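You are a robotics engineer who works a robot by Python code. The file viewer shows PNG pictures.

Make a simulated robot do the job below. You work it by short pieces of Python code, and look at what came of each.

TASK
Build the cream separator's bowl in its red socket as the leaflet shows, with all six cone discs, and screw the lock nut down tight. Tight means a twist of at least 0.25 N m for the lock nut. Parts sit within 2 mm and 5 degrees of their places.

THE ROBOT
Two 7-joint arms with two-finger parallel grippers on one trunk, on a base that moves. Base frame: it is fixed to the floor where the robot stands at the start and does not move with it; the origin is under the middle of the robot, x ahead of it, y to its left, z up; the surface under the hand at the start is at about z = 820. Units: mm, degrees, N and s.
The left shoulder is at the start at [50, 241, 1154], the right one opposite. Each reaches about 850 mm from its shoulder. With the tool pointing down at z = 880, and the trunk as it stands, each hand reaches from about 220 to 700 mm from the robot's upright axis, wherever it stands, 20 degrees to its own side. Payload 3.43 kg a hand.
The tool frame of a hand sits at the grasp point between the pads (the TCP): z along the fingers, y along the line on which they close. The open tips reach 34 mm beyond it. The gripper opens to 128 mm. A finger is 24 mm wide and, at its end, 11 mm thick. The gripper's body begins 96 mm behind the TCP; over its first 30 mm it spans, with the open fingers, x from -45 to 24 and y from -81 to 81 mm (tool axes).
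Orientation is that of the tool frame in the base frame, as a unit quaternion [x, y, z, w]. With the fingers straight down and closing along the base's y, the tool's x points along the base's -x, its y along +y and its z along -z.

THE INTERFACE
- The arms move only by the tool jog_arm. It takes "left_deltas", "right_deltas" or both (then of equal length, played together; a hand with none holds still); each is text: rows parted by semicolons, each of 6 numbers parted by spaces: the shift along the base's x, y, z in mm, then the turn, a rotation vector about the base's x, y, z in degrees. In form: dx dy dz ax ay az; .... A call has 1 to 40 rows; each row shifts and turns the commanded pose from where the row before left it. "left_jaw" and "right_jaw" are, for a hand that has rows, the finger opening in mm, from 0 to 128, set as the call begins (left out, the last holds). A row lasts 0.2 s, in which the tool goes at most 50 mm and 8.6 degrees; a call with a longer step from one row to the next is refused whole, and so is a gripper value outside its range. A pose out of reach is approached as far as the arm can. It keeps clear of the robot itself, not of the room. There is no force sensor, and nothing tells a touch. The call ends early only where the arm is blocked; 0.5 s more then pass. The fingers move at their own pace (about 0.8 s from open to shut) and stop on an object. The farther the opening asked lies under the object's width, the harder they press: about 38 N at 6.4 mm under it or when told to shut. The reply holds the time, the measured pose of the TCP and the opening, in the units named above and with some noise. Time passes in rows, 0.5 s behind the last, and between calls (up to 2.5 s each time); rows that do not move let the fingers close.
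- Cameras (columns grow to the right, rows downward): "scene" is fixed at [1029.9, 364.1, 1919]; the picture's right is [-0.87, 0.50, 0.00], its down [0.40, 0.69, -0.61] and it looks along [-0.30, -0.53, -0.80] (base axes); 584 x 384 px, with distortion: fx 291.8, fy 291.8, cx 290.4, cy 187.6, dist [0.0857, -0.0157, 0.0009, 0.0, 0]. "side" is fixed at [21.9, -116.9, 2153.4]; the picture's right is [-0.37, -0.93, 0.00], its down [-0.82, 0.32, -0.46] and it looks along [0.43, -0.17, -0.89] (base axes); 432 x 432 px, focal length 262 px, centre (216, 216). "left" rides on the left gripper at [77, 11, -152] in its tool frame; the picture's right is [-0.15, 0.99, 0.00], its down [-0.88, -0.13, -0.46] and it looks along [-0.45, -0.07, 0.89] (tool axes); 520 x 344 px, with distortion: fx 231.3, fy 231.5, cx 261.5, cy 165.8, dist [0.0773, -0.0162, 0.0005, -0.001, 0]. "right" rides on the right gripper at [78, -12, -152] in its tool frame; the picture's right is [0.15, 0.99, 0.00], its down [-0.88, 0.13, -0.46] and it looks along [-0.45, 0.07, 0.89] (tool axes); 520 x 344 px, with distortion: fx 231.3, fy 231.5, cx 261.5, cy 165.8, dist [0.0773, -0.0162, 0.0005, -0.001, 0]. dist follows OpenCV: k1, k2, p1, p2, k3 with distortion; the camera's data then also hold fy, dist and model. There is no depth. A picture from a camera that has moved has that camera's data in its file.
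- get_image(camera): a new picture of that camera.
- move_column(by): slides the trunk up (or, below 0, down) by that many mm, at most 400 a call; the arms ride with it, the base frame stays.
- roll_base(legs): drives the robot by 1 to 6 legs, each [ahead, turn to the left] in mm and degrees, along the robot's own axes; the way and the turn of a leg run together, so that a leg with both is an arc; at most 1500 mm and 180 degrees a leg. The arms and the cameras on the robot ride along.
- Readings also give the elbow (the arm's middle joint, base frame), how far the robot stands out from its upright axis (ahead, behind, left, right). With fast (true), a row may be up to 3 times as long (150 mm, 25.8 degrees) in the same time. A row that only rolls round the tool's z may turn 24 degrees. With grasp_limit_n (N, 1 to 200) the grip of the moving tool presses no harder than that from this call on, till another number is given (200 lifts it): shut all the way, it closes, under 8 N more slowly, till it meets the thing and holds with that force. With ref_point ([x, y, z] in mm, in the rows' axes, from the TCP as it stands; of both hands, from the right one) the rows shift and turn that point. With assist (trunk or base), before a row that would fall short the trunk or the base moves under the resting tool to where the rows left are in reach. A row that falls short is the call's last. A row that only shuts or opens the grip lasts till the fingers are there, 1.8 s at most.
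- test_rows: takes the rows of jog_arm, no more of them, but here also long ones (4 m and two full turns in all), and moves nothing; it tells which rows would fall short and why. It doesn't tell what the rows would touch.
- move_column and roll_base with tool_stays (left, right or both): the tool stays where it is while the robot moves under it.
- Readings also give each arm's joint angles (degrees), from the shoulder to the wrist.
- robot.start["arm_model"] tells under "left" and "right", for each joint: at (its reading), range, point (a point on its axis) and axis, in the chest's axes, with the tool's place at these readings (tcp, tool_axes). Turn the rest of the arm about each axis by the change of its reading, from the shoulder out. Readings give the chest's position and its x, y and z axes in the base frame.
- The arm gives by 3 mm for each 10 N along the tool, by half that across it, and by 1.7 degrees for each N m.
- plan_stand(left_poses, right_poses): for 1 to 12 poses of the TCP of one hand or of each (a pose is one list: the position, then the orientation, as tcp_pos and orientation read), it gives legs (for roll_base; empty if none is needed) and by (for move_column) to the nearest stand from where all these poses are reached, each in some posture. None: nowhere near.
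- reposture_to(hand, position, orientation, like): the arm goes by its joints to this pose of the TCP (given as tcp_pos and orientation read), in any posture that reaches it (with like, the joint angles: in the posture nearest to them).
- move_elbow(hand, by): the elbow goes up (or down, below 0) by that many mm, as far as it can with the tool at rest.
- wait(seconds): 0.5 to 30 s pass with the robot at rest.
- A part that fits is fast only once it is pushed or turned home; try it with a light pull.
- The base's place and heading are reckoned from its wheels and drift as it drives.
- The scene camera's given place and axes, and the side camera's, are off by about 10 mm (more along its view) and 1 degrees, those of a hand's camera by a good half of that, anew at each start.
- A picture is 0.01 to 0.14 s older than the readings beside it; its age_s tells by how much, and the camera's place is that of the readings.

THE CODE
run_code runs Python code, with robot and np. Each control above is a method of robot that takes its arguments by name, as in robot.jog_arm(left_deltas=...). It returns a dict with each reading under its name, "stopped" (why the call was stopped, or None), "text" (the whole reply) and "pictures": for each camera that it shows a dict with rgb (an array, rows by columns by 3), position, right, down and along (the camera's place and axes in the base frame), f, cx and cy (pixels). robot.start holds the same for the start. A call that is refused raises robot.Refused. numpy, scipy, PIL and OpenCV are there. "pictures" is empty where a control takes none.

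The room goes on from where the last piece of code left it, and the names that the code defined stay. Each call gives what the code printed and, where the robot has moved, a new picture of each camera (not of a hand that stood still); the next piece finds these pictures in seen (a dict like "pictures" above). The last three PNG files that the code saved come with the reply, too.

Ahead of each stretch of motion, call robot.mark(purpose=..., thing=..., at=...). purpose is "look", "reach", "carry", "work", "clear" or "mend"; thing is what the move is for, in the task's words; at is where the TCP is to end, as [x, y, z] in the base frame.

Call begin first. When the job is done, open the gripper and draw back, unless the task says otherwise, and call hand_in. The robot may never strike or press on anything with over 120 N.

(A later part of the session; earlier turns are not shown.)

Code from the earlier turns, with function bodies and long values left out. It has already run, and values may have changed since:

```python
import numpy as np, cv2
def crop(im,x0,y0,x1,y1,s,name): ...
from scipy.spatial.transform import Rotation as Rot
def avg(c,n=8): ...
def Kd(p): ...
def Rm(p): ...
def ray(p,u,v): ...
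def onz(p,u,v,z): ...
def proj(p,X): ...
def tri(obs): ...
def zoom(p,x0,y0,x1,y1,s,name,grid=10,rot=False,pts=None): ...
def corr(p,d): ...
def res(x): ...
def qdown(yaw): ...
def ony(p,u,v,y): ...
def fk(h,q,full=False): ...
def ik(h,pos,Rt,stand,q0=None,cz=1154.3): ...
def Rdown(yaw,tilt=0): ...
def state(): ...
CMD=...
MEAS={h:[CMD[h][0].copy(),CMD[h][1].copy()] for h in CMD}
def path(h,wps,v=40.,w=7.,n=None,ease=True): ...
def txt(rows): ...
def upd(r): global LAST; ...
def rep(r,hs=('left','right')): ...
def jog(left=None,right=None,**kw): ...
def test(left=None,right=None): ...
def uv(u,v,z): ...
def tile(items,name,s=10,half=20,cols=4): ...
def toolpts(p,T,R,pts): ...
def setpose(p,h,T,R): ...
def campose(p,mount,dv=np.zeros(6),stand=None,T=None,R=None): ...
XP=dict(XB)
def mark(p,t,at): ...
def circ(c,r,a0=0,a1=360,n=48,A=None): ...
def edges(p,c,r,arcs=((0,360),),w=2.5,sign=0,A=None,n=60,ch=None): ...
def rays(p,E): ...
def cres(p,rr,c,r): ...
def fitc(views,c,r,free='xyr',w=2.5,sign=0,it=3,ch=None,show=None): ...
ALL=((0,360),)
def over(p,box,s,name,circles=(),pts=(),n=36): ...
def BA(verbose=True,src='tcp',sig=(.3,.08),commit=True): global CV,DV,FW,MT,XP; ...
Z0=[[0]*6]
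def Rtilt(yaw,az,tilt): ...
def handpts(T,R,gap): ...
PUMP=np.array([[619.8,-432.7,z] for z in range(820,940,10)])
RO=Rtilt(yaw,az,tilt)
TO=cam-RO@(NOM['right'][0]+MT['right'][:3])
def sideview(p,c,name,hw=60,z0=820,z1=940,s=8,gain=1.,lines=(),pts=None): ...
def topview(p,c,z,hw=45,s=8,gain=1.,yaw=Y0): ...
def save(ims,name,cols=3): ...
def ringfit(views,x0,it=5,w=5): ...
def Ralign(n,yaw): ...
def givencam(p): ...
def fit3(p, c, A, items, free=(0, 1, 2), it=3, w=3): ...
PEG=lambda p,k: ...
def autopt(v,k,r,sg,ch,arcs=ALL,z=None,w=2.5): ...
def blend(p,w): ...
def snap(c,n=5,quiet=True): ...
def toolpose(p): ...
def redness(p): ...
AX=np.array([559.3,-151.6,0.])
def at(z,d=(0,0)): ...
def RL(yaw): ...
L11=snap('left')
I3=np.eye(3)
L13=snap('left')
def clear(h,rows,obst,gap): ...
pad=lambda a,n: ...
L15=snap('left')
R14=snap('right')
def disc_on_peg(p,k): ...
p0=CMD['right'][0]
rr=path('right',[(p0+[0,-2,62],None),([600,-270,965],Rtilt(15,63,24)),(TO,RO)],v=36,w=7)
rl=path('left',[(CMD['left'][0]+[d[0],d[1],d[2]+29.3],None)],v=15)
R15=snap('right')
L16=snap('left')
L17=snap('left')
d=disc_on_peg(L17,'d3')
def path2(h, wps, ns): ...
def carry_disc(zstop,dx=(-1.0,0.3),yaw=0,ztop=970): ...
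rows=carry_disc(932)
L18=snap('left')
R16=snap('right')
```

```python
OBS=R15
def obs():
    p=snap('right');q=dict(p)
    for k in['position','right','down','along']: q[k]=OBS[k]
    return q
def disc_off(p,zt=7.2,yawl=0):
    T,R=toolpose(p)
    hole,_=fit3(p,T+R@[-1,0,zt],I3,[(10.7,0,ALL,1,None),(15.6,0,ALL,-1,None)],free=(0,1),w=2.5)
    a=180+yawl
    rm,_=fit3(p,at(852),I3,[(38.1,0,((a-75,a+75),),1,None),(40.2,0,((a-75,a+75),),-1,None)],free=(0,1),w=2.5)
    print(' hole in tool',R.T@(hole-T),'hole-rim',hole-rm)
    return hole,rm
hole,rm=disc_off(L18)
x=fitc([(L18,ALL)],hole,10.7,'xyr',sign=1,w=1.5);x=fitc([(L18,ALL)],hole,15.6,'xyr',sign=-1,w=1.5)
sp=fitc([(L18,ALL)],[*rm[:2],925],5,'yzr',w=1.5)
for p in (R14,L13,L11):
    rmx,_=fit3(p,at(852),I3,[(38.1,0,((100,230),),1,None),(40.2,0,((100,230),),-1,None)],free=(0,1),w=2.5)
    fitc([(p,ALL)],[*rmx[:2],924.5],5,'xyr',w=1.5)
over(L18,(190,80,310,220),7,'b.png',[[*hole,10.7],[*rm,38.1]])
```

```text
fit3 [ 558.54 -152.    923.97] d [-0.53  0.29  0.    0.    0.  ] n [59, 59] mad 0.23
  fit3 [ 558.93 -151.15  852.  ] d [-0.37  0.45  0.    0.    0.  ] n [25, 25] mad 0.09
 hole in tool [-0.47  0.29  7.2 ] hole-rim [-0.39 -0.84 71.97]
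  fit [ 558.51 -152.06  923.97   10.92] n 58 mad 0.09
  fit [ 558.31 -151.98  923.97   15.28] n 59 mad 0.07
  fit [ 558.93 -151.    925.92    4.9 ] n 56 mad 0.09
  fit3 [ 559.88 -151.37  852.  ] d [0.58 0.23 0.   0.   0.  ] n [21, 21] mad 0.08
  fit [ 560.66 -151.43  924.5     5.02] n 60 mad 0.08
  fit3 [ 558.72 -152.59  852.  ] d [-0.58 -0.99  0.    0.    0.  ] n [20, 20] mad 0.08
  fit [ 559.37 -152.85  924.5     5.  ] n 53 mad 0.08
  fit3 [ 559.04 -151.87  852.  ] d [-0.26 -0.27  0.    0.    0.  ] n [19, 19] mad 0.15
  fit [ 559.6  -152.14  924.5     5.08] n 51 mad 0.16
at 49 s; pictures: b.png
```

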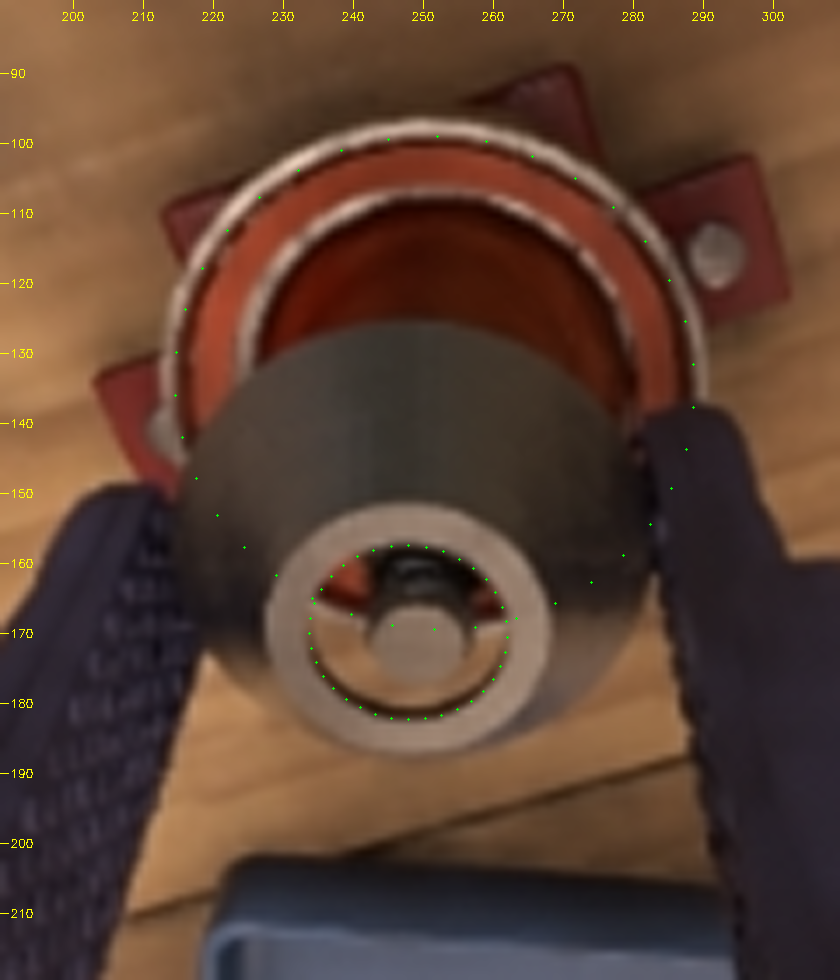

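```python
r=jog(left=[[0,.9,-8,0,0,0],[0,0,-9,0,0,0],[0,0,-8,0,0,0],[0,0,-11,0,0,0],[0,0,-7.5,0,0,0]])
L19=snap('left');R17=obs()
hole,rm=disc_off(L19)
sideview(R17,AX,'a.png',hw=55,z0=810,z1=935,s=8,gain=1.3)
zoom(L19,190,90,310,230,7,'b.png')
```

```text
t 50.4 stopped None chest [190.5, -215.1, 1154.2]
  left [ 558.3 -150.   887.4] err [ 0.   0.4 -1.1] [-0.01  0.04 -0.1 ] gap 56.1 q [95.5, 14.6, -101.1, 105.5, 92.3, -79.2, 81.1]
  left blend [ 558.06 -150.71  888.23] given-cmd [-0.15 -0.83  0.64]
  right blend [ 626.4  -330.59  949.51] given-cmd [-1.17 -1.54  0.28]
  fit3 [ 558.41 -150.44  881.04] d [-0.67  0.27  0.    0.    0.  ] n [47, 49] mad 0.24
  fit3 [ 558.33 -150.99  852.  ] d [-0.97  0.61  0.    0.    0.  ] n [23, 23] mad 0.08
 hole in tool [-0.33  0.27  7.2 ] hole-rim [ 0.09  0.55 29.04]
at 50 s; pictures: scene, left, side, a.png, b.png
```

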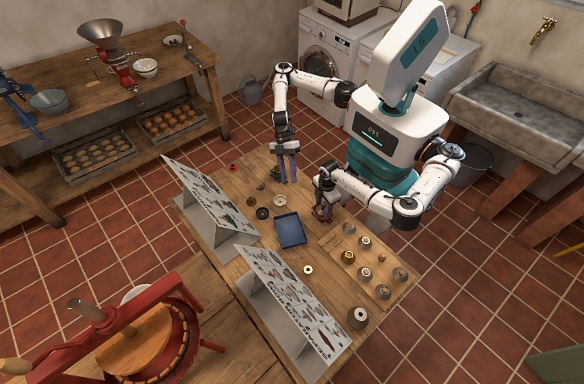

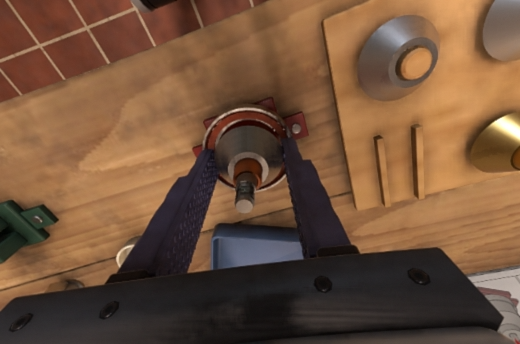

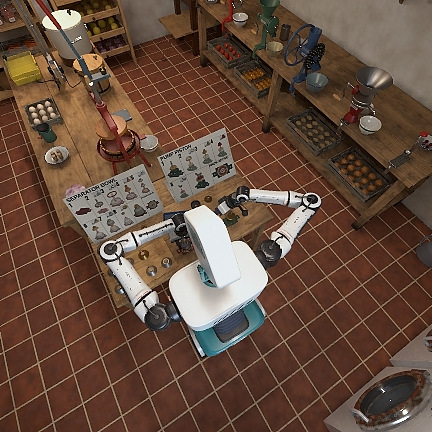

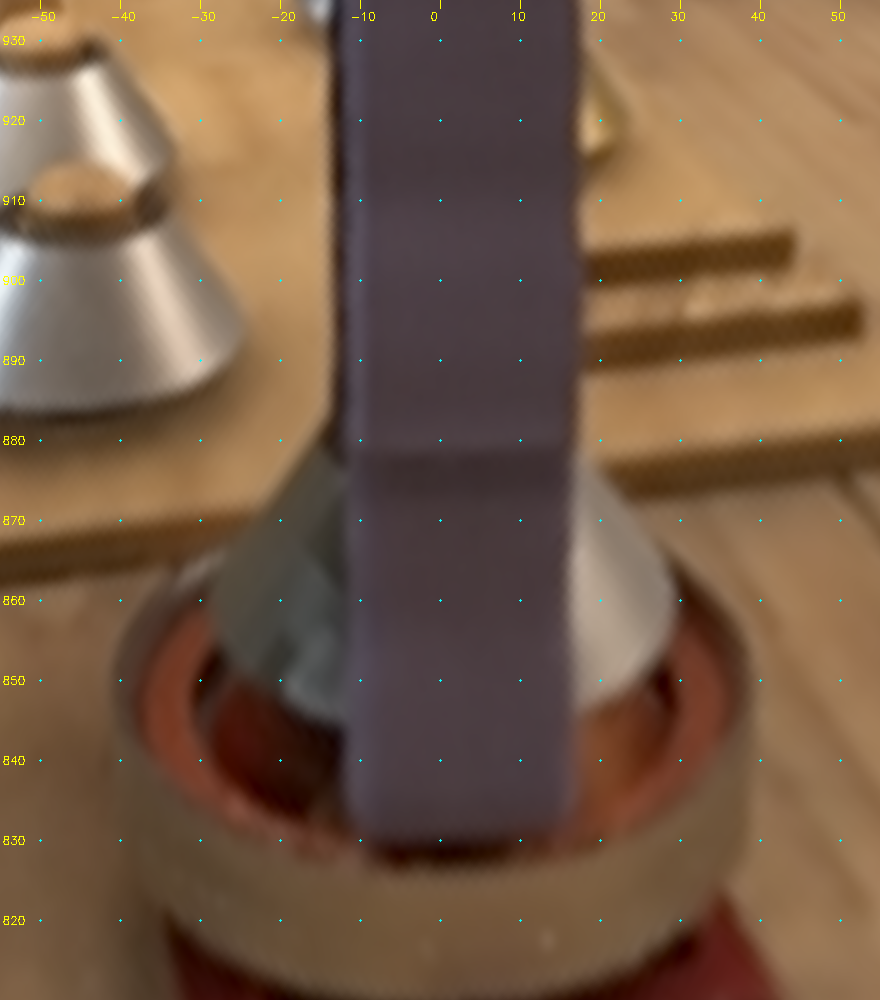

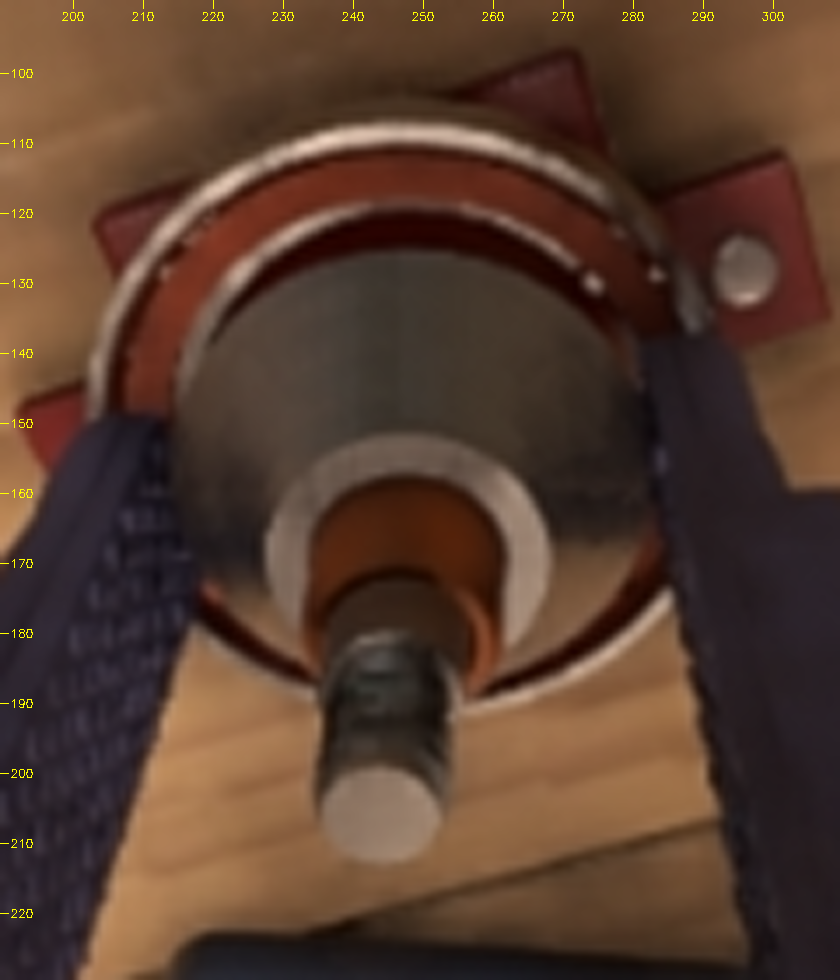

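```python
def to_pick(q,yaw=0,ztop=966,zsafe=912):
    p0=CMD['left'][0].copy();R0_=CMD['left'][1].copy()
    top=np.array([p0[0],p0[1],ztop])
    dz=ztop-p0[2]
    a=path2('left',[(top,None)],[[20,36,24] if dz>55 else [1,1.2]])
    CMD['left'][0]=top
    q=np.array(q,float);ab=np.array([q[0],q[1],zsafe]);dist=np.linalg.norm((ab-top)[:2])
    mid=top+(ab-top)*min(.5,70/dist);mid[2]=ztop-1
    b=path('left',[(mid,None),(ab,RL(yaw))],v=42)
    CMD['left'][0]=ab;CMD['left'][1]=RL(yaw)
    c=path2('left',[(q,None)],[[12,21,10]])
    CMD['left'][0]=p0;CMD['left'][1]=R0_
    return np.vstack([a,b,c])
def next_disc(k):
    mark('clear','cone disc',at(966))
    jog(left=Z0,left_jaw=70)
    q=[XP[k][0],XP[k][1]+.8,869.4]
    mark('reach','cone disc',q)
    jog(left=to_pick(q))
    Lp=snap('left');Rp=obs()
    d=disc_on_peg(Lp,k)
    sideview(Rp,AX,'a.png',hw=55,z0=810,z1=935,s=8,gain=1.3)
    zoom(Lp,180,100,320,220,6,'b.png')
    return Lp,Rp,d
L20,R18,d=next_disc('d1')
```

```text
t 50.9 stopped None chest [190.5, -215.1, 1154.2]
  left [ 558.4 -150.   887.3] err [ 0.1  0.4 -1.2] [-0.01  0.04 -0.1 ] gap 70.3 q [95.5, 14.6, -101.1, 105.5, 92.3, -79.2, 81.1]
t 53.5 stopped None chest [190.6, -214.4, 1151.9]
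  left [508.6 -28.6 869.3] err [ 2.1  -0.32 -0.1 ] [-0.01  0.15 -0.1 ] gap 70.3 q [95.0, 39.6, -105.4, 125.6, 85.8, -77.8, 76.7]
  left blend [506.99 -29.17 869.  ] given-cmd [ 0.67 -2.44 -0.9 ]
  right blend [ 626.4  -330.57  949.55] given-cmd [-1.18 -1.45  0.35]
  fit3 [506.41 -29.12 864.2 ] d [-0.09 -0.05  0.    0.    0.  ] n [60] mad 0.2
  fit3 [506.28 -29.03 839.7 ] d [-0.13  0.1   0.    0.    0.  ] n [31] mad 0.09
 peg-T [-0.58  0.04 -4.8 ] rim-T [ -0.71   0.14 -29.3 ]
at 53 s; pictures: scene, left, side, a.png, b.png
```

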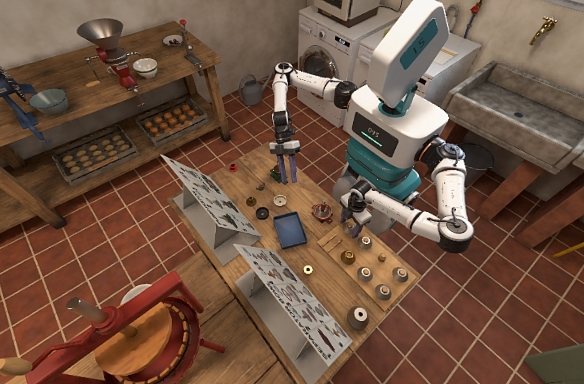

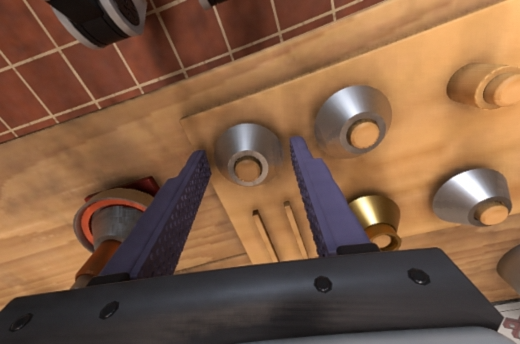

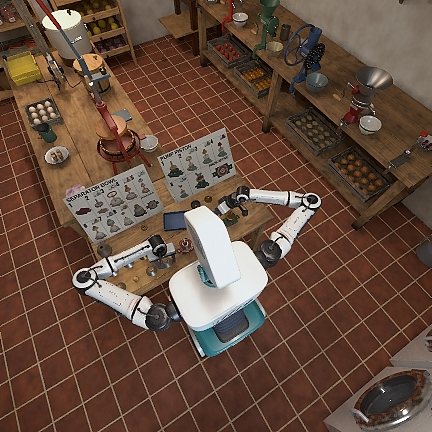

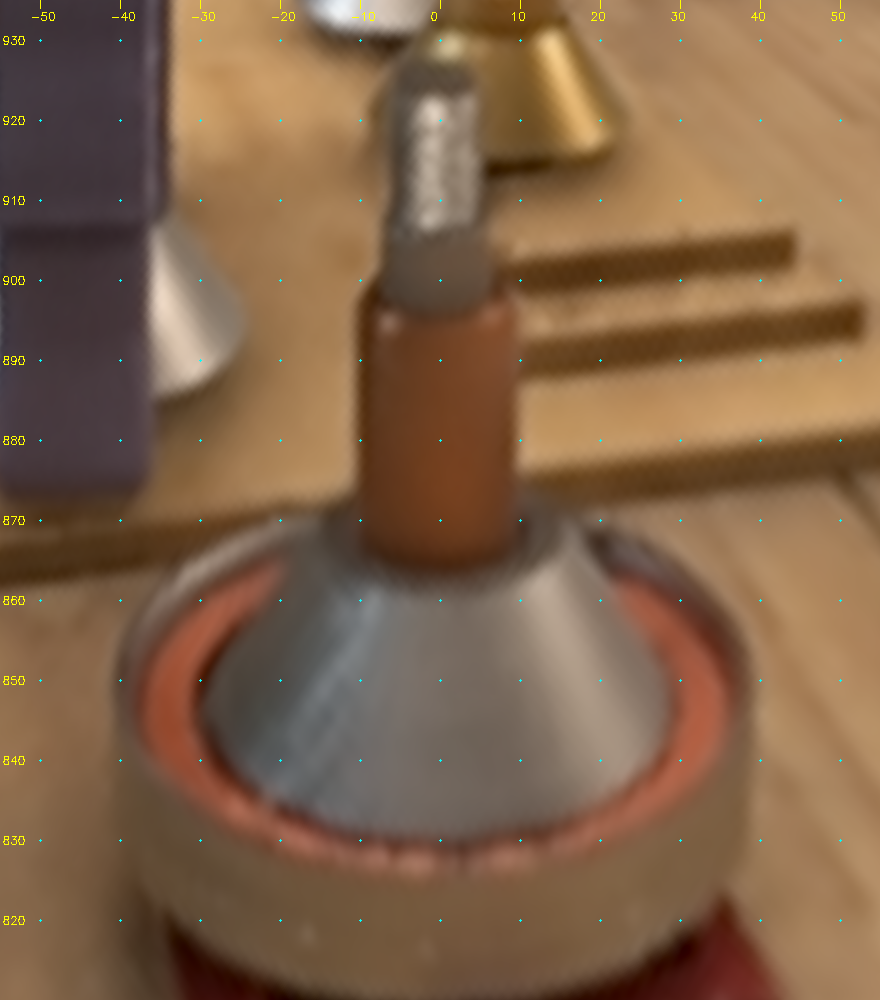

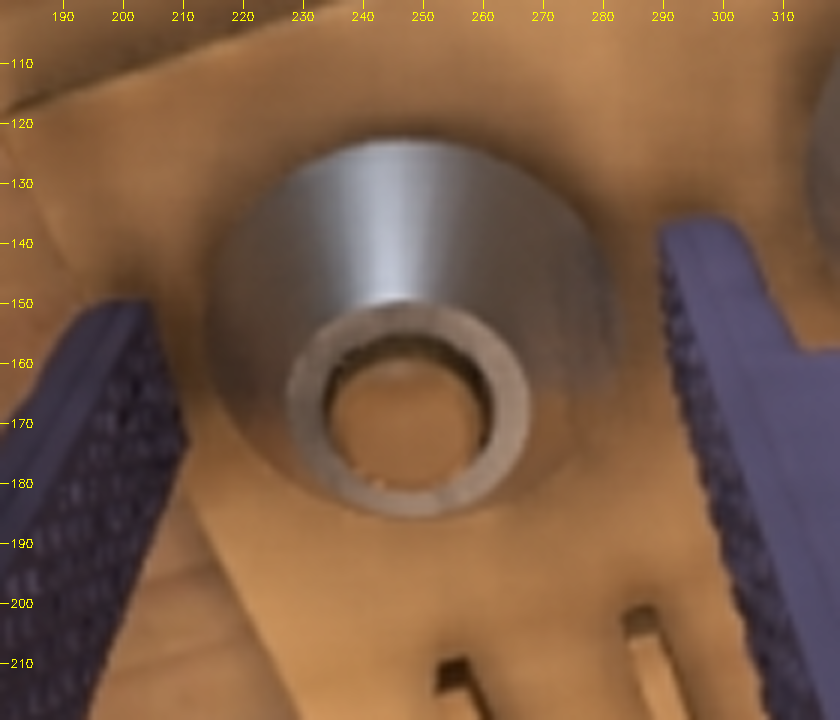

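```python
def hole_in_hand(p,zt=7.4):
    T,R=toolpose(p)
    hole,_=fit3(p,T+R@[0,0,zt],I3,[(15.3,0,ALL,0,None)],free=(0,1),w=2.5)
    return R.T@(hole-T)
def disc_off(p,h0,zt=7.4):
    T,R=toolpose(p)
    hole,_=fit3(p,T+R@[h0[0],h0[1],zt],I3,[(15.3,0,((60,300),),0,None)],free=(0,1),w=1.6)
    rm,_=fit3(p,at(851.5),I3,[(38.1,0,((105,255),),1,None),(40.2,0,((105,255),),-1,None)],free=(0,1),w=2.5)
    print(' hole in tool',R.T@(hole-T),'hole-rim',hole-rm)
    return hole,rm
def grab_carry(zstop=922):
    r=jog(left=Z0,left_jaw=0,grasp_limit_n=14)
    assert 54<r['left_finger_gap']<59
    Lp=snap('left');h=hole_in_hand(Lp);print('in hand',h)
    assert np.abs(h[:2]).max()<2.5
    cx,cy=558.1+h[0]+.4,-150.9-(h[1]-.28)
    mark('carry','cone disc',[cx,cy,890])
    jog(left=carry_disc(zstop,dx=(cx-AX[0],cy-AX[1])))
    Lp=snap('left');Rp=obs()
    hole,rm=disc_off(Lp,h)
    sideview(Rp,AX,'a.png',hw=55,z0=820,z1=935,s=8,gain=1.3)
    over(Lp,(190,85,310,215),7,'b.png',[[*hole,15.3],[*rm,38.1]])
    return hole-rm,h
off,h=grab_carry()
```

```text
t 55.4 stopped None chest [190.5, -214.4, 1151.9]
  left [508.4 -28.5 869.7] err [ 1.9  -0.22  0.3 ] [-0.01  0.15 -0.1 ] gap 56.1 q [95.0, 39.7, -105.4, 125.6, 85.8, -77.8, 76.7]
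  left blend [506.9  -29.14 869.17] given-cmd [ 0.5  -2.42 -0.64]
  fit3 [505.92 -29.06 861.77] d [-0.99  0.08  0.    0.    0.  ] n [57] mad 0.09
in hand [0.99 0.08 7.4 ]
t 58.1 stopped None chest [190.5, -215.3, 1154.9]
  left [ 560.5 -152.1  920.6] err [ 1.01 -1.4  -1.4 ] [-0.12  0.15 -0.21] gap 56.1 q [98.8, 14.8, -98.7, 105.3, 96.5, -81.6, 80.3]
  left blend [ 559.74 -151.57  921.3 ] given-cmd [ 0.79 -1.3  -0.78]
  right blend [ 626.4  -330.6   949.48] given-cmd [-1.17 -1.54  0.17]
  fit3 [ 558.69 -151.49  913.9 ] d [-0.07  0.01  0.    0.    0.  ] n [38] mad 0.09
  fit3 [ 559.04 -151.69  851.5 ] d [-0.26 -0.09  0.    0.    0.  ] n [25, 25] mad 0.09
 hole in tool [1.06 0.09 7.4 ] hole-rim [-0.35  0.2  62.4 ]
at 58 s; pictures: scene, left, side, a.png, b.png
```

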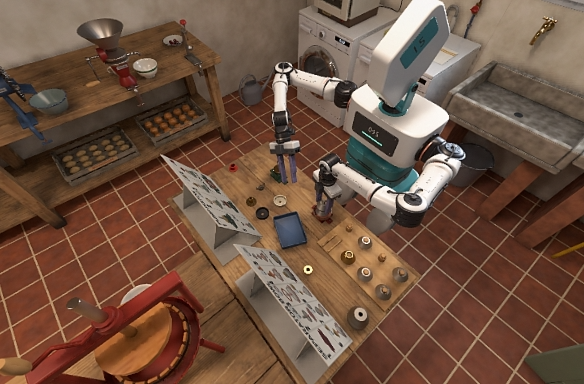

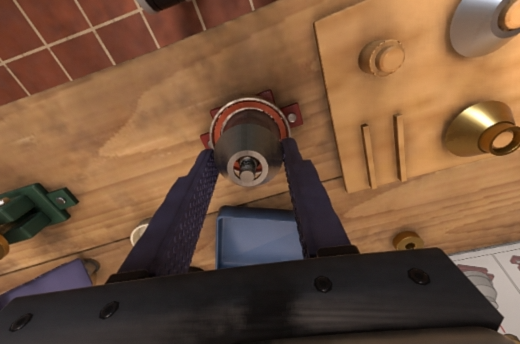

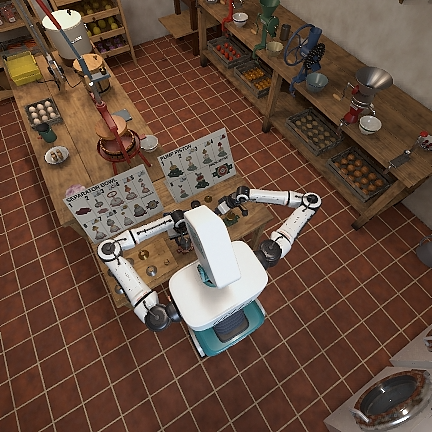

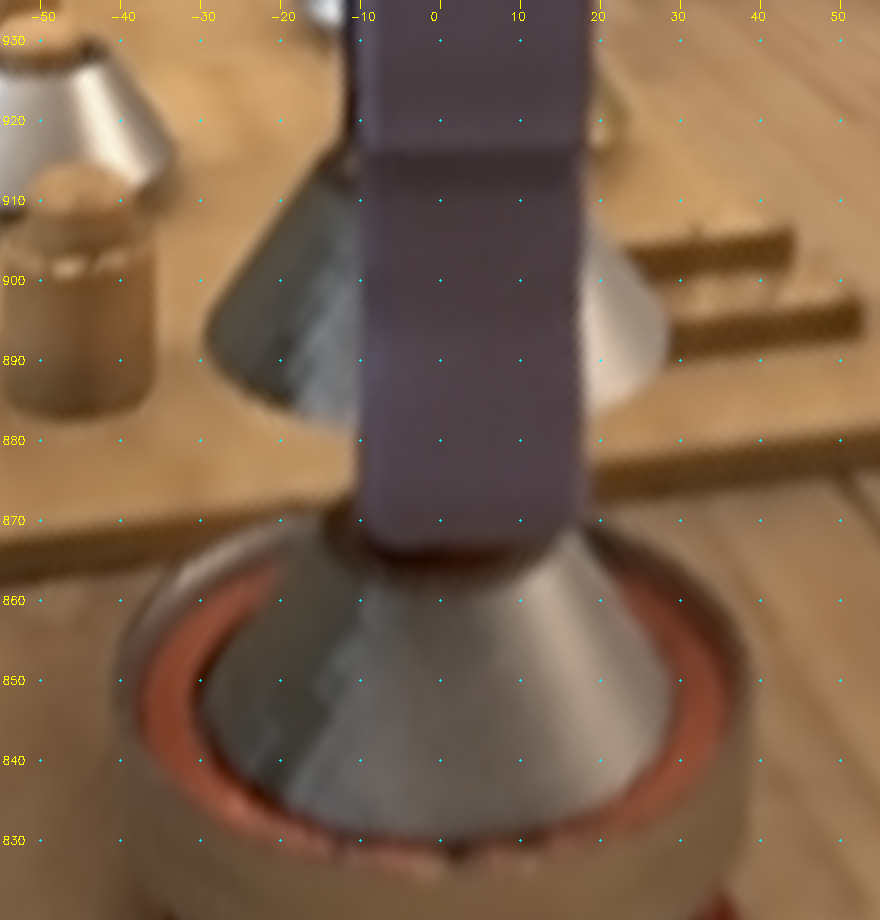

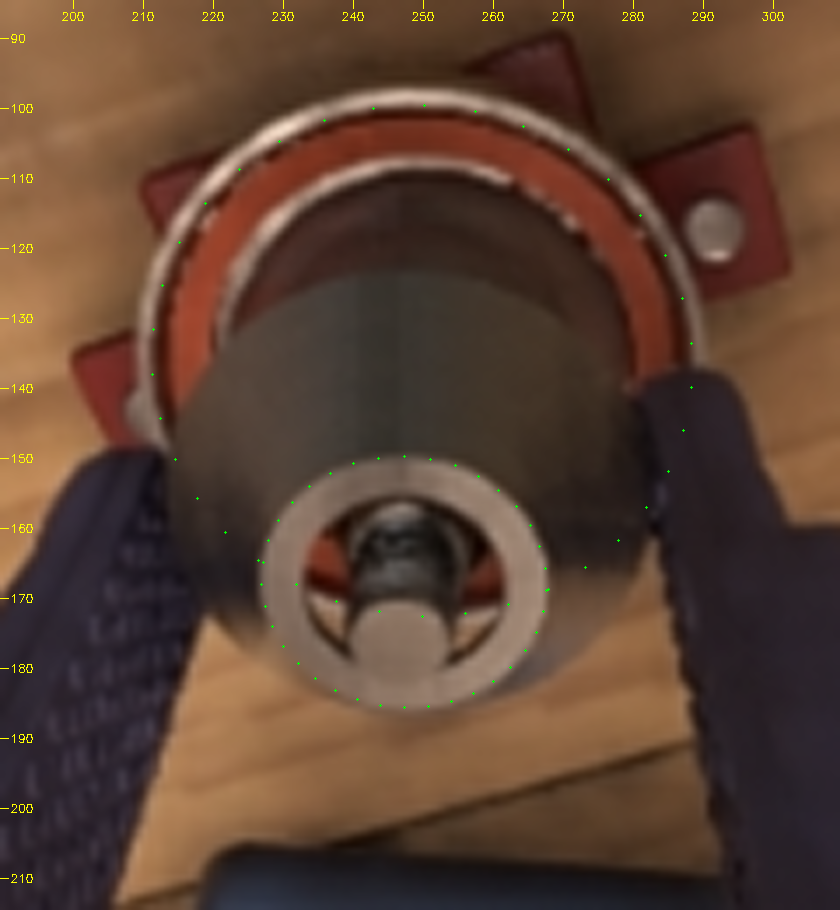

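```python
def lower(off,h,zrel):
    c=-np.array([off[0]+.35,off[1]-.1]);dz=CMD['left'][0][2]-zrel
    w=np.array([6,8,8,dz-22]) if dz<31 else np.array([6,8,8,(dz-22)*.6,(dz-22)*.4])
    rows=np.zeros((len(w),6));rows[:,2]=-w;rows[0,:2]=c
    r=jog(left=rows)
    Lp=snap('left');T,R=toolpose(Lp)
    hole,_=fit3(Lp,T+R@[h[0],h[1],7.4],I3,[(15.3,0,((90,270),),0,None)],free=(0,1),w=2.5);h2=R.T@(hole-T);print('in hand now',h2)
    zoom(Lp,190,90,310,230,5,'c.png')
    return np.abs(h2-h)[:2].max()<.8 and MEAS['left'][0][2]-CMD['left'][0][2]<2.5
if lower(off,h,888): L21,R19,d=next_disc('d2')
```

```text
t 59.5 stopped None chest [190.5, -215.3, 1154.9]
  left [ 561.7 -150.7  888.6] err [2.21 0.1  0.6 ] [-0.12  0.04 -0.21] gap 56.1 q [95.4, 14.3, -101.4, 105.1, 92.3, -78.9, 80.8]
  left blend [ 559.69 -151.46  887.74] given-cmd [-0.61 -1.95 -1.06]
  fit3 [ 558.65 -151.38  880.33] d [-0.07  0.01  0.    0.    0.  ] n [30] mad 0.09
in hand now [1.06 0.09 7.4 ]
t 60.5 stopped None chest [190.5, -215.3, 1154.9]
  left [ 561.9 -150.6  888.5] err [2.41 0.2  0.5 ] [-0.12  0.04 -0.21] gap 70.3 q [95.4, 14.3, -101.4, 105.1, 92.3, -78.9, 80.8]
t 63.6 stopped None chest [190.5, -215.3, 1154.8]
  left [491.   54.2 868.6] err [-0.13 -1.08 -0.8 ] [-0.    0.15 -0.21] gap 70.3 q [94.0, 57.9, -105.4, 130.1, 83.7, -79.5, 63.3]
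  left blend [490.53  54.73 869.  ] given-cmd [-1.48 -0.33 -0.21]
  right blend [ 626.38 -330.59  949.53] given-cmd [-1.17 -1.54  0.28]
  fit3 [490.94  54.63 864.2 ] d [-0.19  0.15  0.    0.    0.  ] n [60] mad 0.12
  fit3 [491.3   54.69 839.7 ] d [0.36 0.06 0.   0.   0.  ] n [36] mad 0.1
 peg-T [ 0.41 -0.1  -4.8 ] rim-T [  0.77  -0.04 -29.3 ]
at 64 s; pictures: scene, left, side, c.png, a.png, b.png
```

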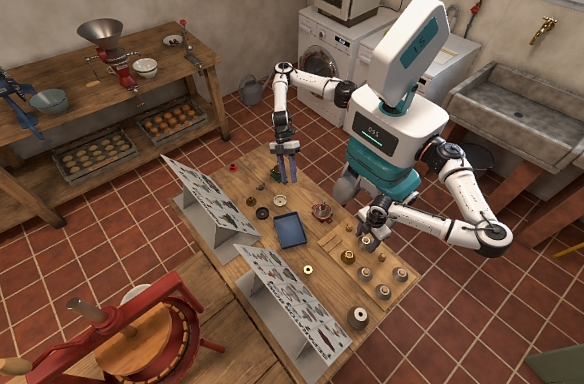

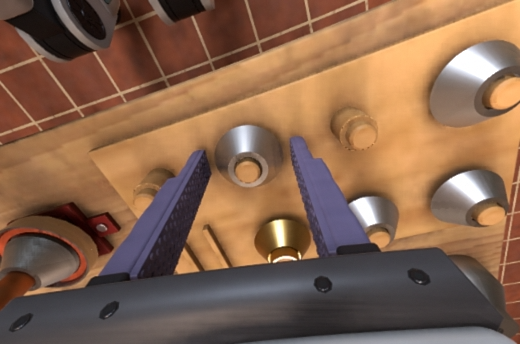

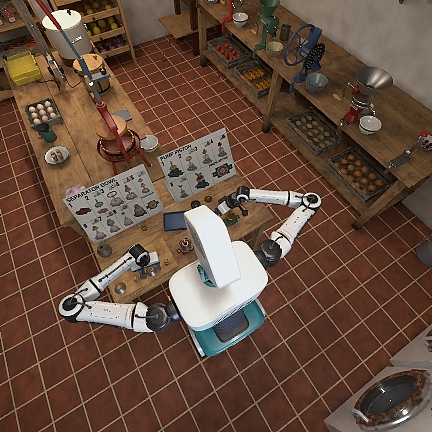

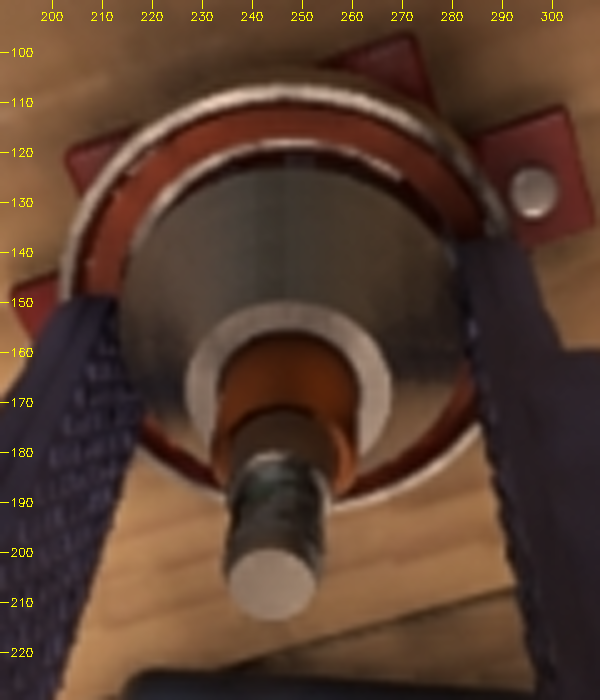

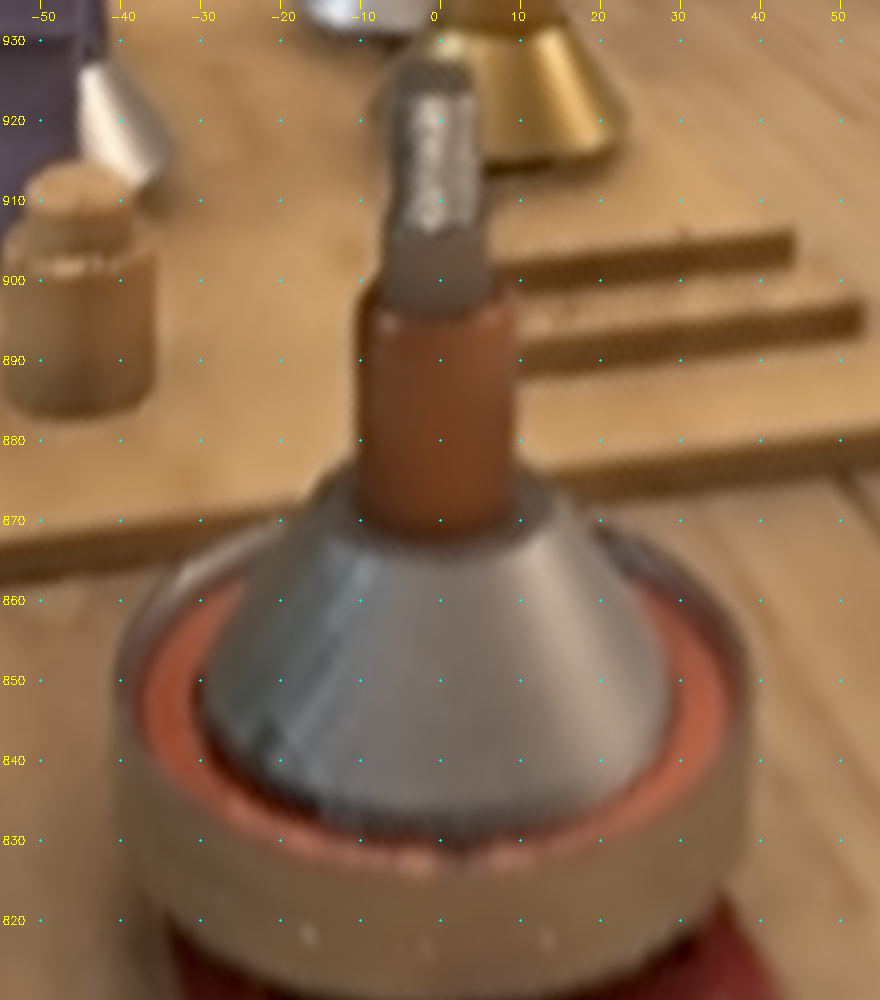

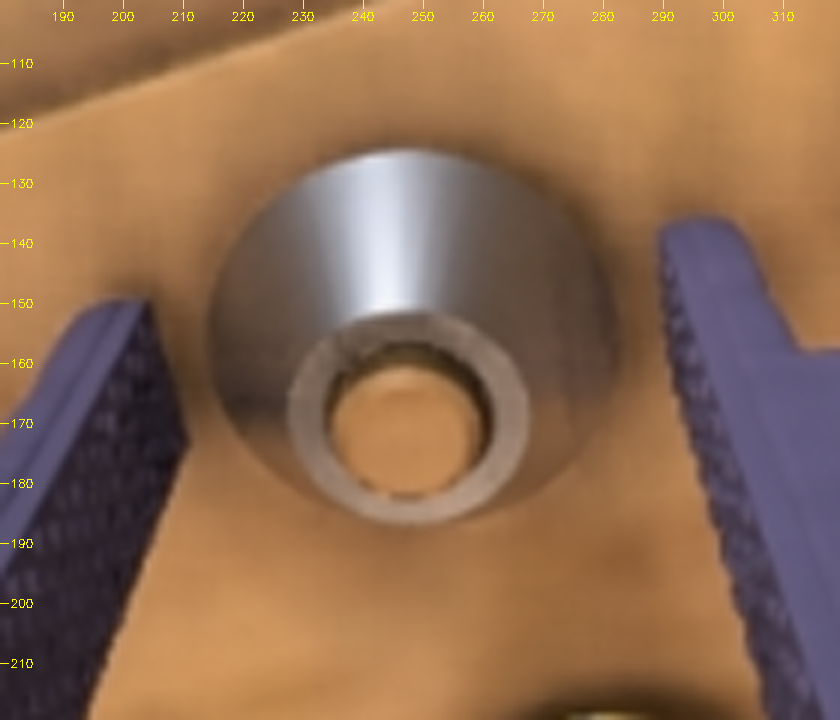

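```python
off,h=grab_carry()
if np.abs(off[:2]).max()<2 and lower(off,h,888.5): L22,R20,d=next_disc('d4')
```

```text
t 65.5 stopped None chest [190.5, -215.3, 1154.8]
  left [491.1  54.3 868.5] err [-0.03 -0.98 -0.9 ] [-0.    0.04 -0.21] gap 56.2 q [93.9, 58.0, -105.4, 130.1, 83.6, -79.5, 63.3]
  left blend [490.58  54.81 868.94] given-cmd [-1.36 -0.09 -0.35]
  fit3 [490.54  54.94 861.54] d [-0.06  0.12  0.    0.    0.  ] n [58] mad 0.08
in hand [0.06 0.12 7.4 ]
t 68.5 stopped None chest [191.7, -214.5, 1152.0]
  left [ 560.6 -151.7  922.3] err [ 2.04 -0.96  0.3 ] [-0.    0.04 -0.21] gap 56.2 q [99.3, 14.7, -98.5, 105.4, 96.9, -81.8, 80.3]
  left blend [ 558.91 -151.52  921.66] given-cmd [ 0.17 -1.34 -1.06]
  right blend [ 626.41 -330.63  949.55] given-cmd [-1.15 -1.58  0.35]
  fit3 [ 558.87 -151.38  914.26] d [0.01 0.01 0.   0.   0.  ] n [38] mad 0.07
  fit3 [ 558.69 -151.31  851.5 ] d [-0.61  0.29  0.    0.    0.  ] n [25, 25] mad 0.08
 hole in tool [0.05 0.13 7.4 ] hole-rim [ 0.18 -0.06 62.76]
t 69.7 stopped None chest [191.7, -214.6, 1152.2]
  left [ 558.8 -150.9  888.5] err [ 0.77 -0.33  0.  ] [-0.    0.15 -0.21] gap 56.2 q [96.7, 14.4, -101.9, 105.4, 93.4, -78.5, 80.9]
  left blend [ 558.42 -150.84  888.18] given-cmd [ 1.6   0.07 -0.68]
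  fit3 [ 558.41 -150.68  880.78] d [0.04 0.03 0.   0.   0.  ] n [30] mad 0.07
in hand now [0.02 0.15 7.4 ]
t 70.5 stopped None chest [191.7, -214.5, 1152.2]
  left [ 558.7 -150.9  888.6] err [ 0.67 -0.33  0.1 ] [-0.    0.15 -0.21] gap 70.2 q [96.6, 14.4, -101.9, 105.4, 93.4, -78.5, 80.9]
t 74.4 stopped None chest [191.7, -214.5, 1152.3]
  left [461.4 220.4 869.2] err [ 0.28 -1.38 -0.2 ] [-0.    0.15 -0.21] gap 70.2 q [95.7, 86.7, -105.5, 123.5, 84.7, -81.6, 28.0]
  left blend [461.   220.51 869.34] given-cmd [ 0.04 -2.91  0.56]
  right blend [ 626.4  -330.59  949.51] given-cmd [-1.18 -1.53  0.28]
  fit3 [460.73 222.28 864.2 ] d [-0.39  1.3   0.    0.    0.  ] n [60] mad 0.24
  fit3 [461.15 222.35 839.7 ] d [0.42 0.06 0.   0.   0.  ] n [40] mad 0.08
 peg-T [-0.27  1.78 -5.14] rim-T [  0.15   1.84 -29.64]
at 74 s; pictures: scene, left, side, c.png, a.png, b.png
```

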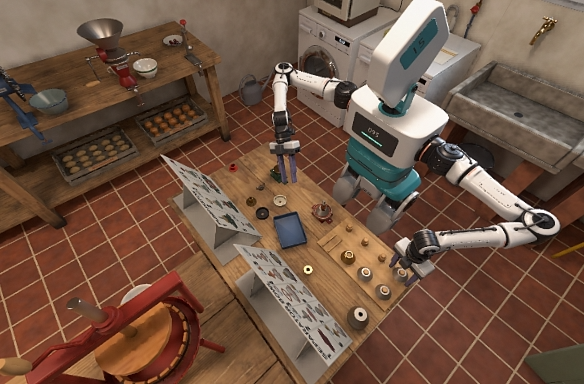

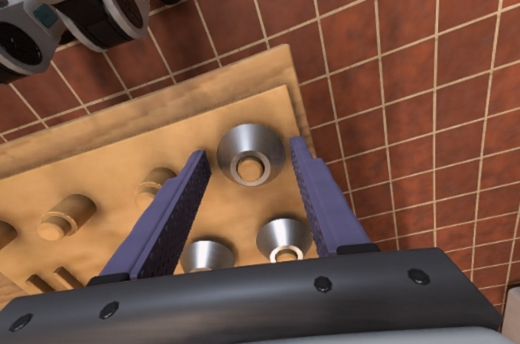

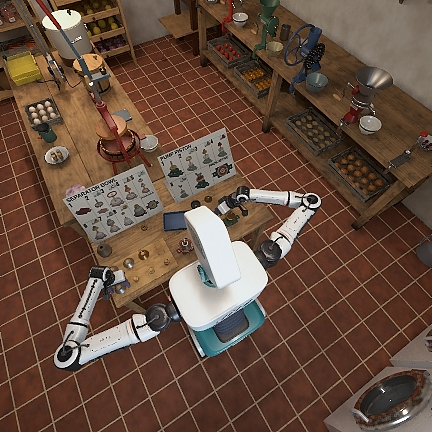

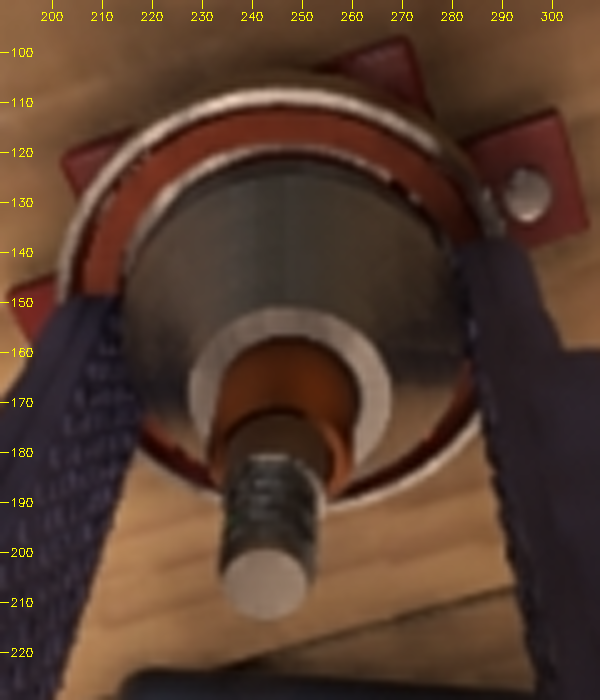

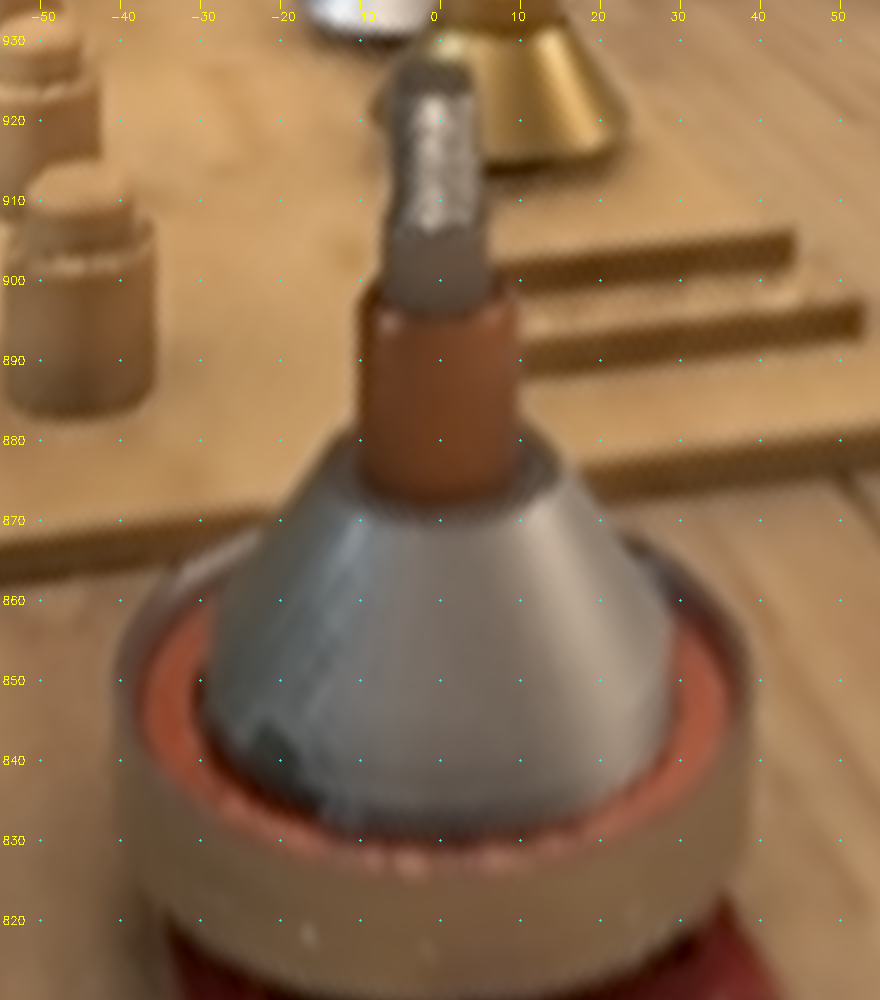

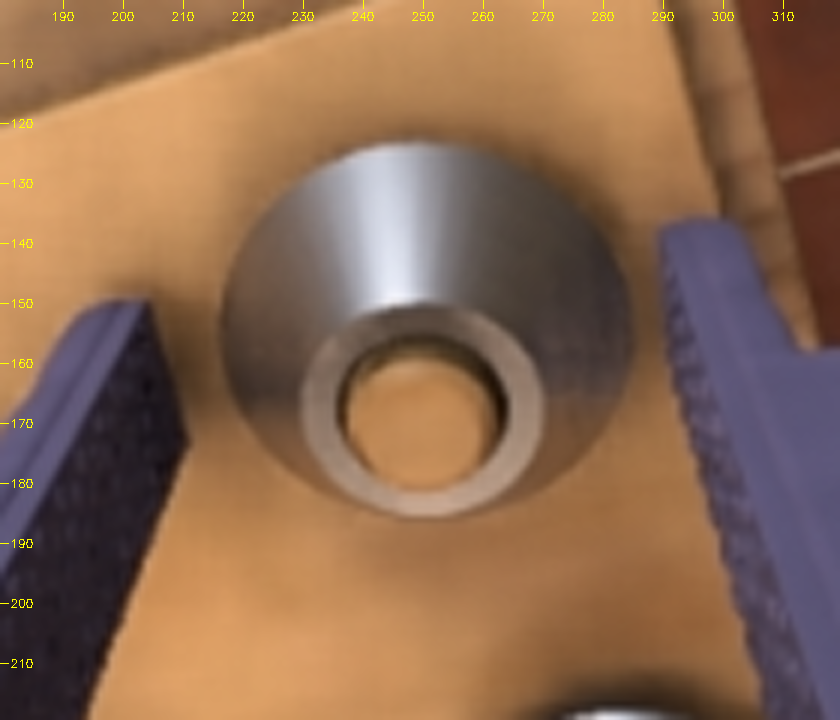

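```python
def grab_carry(d,zstop=922):
    if np.abs(d[:2]-[.3,0]).max()>.9:
        r=jog(left=[[d[0]-.3,d[1],0,0,0,0]]+Z0*4,left_jaw=0,grasp_limit_n=14)
        if r['left_finger_gap']>57.5: r=jog(left=Z0,left_jaw=0,grasp_limit_n=14)
    else: r=jog(left=Z0,left_jaw=0,grasp_limit_n=14)
    assert 54<r['left_finger_gap']<57.5
    Lp=snap('left');h=hole_in_hand(Lp);print('in hand',h)
    assert np.abs(h[:2]).max()<2.5
    cx,cy=557.9+h[0]+.4,-150.9-(h[1]-.28)
    mark('carry','cone disc',[cx,cy,892])
    jog(left=carry_disc(zstop,dx=(cx-AX[0],cy-AX[1])))
    Lp=snap('left');Rp=obs()
    hole,rm=disc_off(Lp,h)
    sideview(Rp,AX,'a.png',hw=55,z0=820,z1=935,s=8,gain=1.3)
    over(Lp,(190,85,310,215),7,'b.png',[[*hole,15.3],[*rm,38.1]])
    return hole-rm,h
off,h=grab_carry(d)
if np.abs(off[:2]).max()<2 and lower(off,h,892): L23,R21,d=next_disc('d5')
```

```text
t 75.9 stopped None chest [191.7, -214.5, 1152.3]
  left [463.2 222.4 868.7] err [ 2.23 -1.22 -0.7 ] [-0.    0.15 -0.21] gap 56.3 q [95.6, 86.7, -105.4, 123.1, 84.8, -81.6, 27.7]
  left blend [461.31 222.63 869.03] given-cmd [-0.08 -1.96 -0.18]
  fit3 [459.91 222.89 861.63] d [-1.41  0.26  0.    0.    0.  ] n [59] mad 0.08
in hand [1.41 0.26 7.4 ]
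t 79.7 stopped None chest [190.8, -215.6, 1152.8]
  left [ 560.3 -151.7  923. ] err [ 0.59 -0.82  1.  ] [-0.01  0.04 -0.1 ] gap 56.1 q [99.8, 14.7, -99.1, 105.2, 97.2, -81.3, 80.1]
  left blend [ 559.71 -151.56  922.22] given-cmd [ 0.2  -1.11  0.46]
  right blend [ 626.41 -330.6   949.48] given-cmd [-1.17 -1.54  0.17]
  fit3 [ 558.33 -151.3   914.81] d [ 0.01 -0.01  0.    0.    0.  ] n [39] mad 0.0
  fit3 [ 557.74 -151.77  851.5 ] d [-1.56 -0.17  0.    0.    0.  ] n [25, 25] mad 0.09
 hole in tool [1.4  0.25 7.4 ] hole-rim [ 0.58  0.47 63.31]
t 80.9 stopped None chest [190.8, -215.6, 1152.8]
  left [ 558.6 -151.9  891.7] err [-0.18 -0.66 -0.3 ] [-0.01  0.15 -0.1 ] gap 56.1 q [96.7, 14.2, -101.6, 105.4, 93.4, -78.8, 81.0]
  left blend [ 558.4  -151.96  891.79] given-cmd [-0.53 -1.41  0.08]
  fit3 [ 557.06 -151.71  884.39] d [ 0.06 -0.01  0.    0.    0.  ] n [30] mad 0.06
in hand now [1.36 0.25 7.4 ]
t 81.6 stopped None chest [190.8, -215.6, 1152.8]
  left [ 560.7 -151.1  892.3] err [1.92 0.14 0.3 ] [-0.01  0.04 -0.1 ] gap 70.3 q [96.6, 14.4, -101.6, 105.4, 93.4, -78.8, 80.9]
t 85.0 stopped None chest [191.2, -215.0, 1151.3]
  left [577.2 154.2 868.4] err [ 2.84 -2.06 -1.  ] [-0.01  0.15 -0.1 ] gap 70.3 q [95.1, 60.6, -104.8, 107.0, 89.2, -79.3, 37.0]
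  left blend [574.96 154.87 868.78] given-cmd [ 0.35 -2.69 -0.87]
  right blend [ 626.4  -330.57  949.5 ] given-cmd [-1.18 -1.45  0.26]
  fit3 [573.99 157.24 864.2 ] d [-0.37  1.77  0.    0.    0.  ] n [60] mad 0.15
  fit3 [574.39 157.21 839.7 ] d [ 0.4  -0.03  0.    0.    0.  ] n [38] mad 0.08
 peg-T [-0.96  2.36 -4.58] rim-T [ -0.57   2.34 -29.08]
at 85 s; pictures: scene, left, side, c.png, a.png, b.png
```

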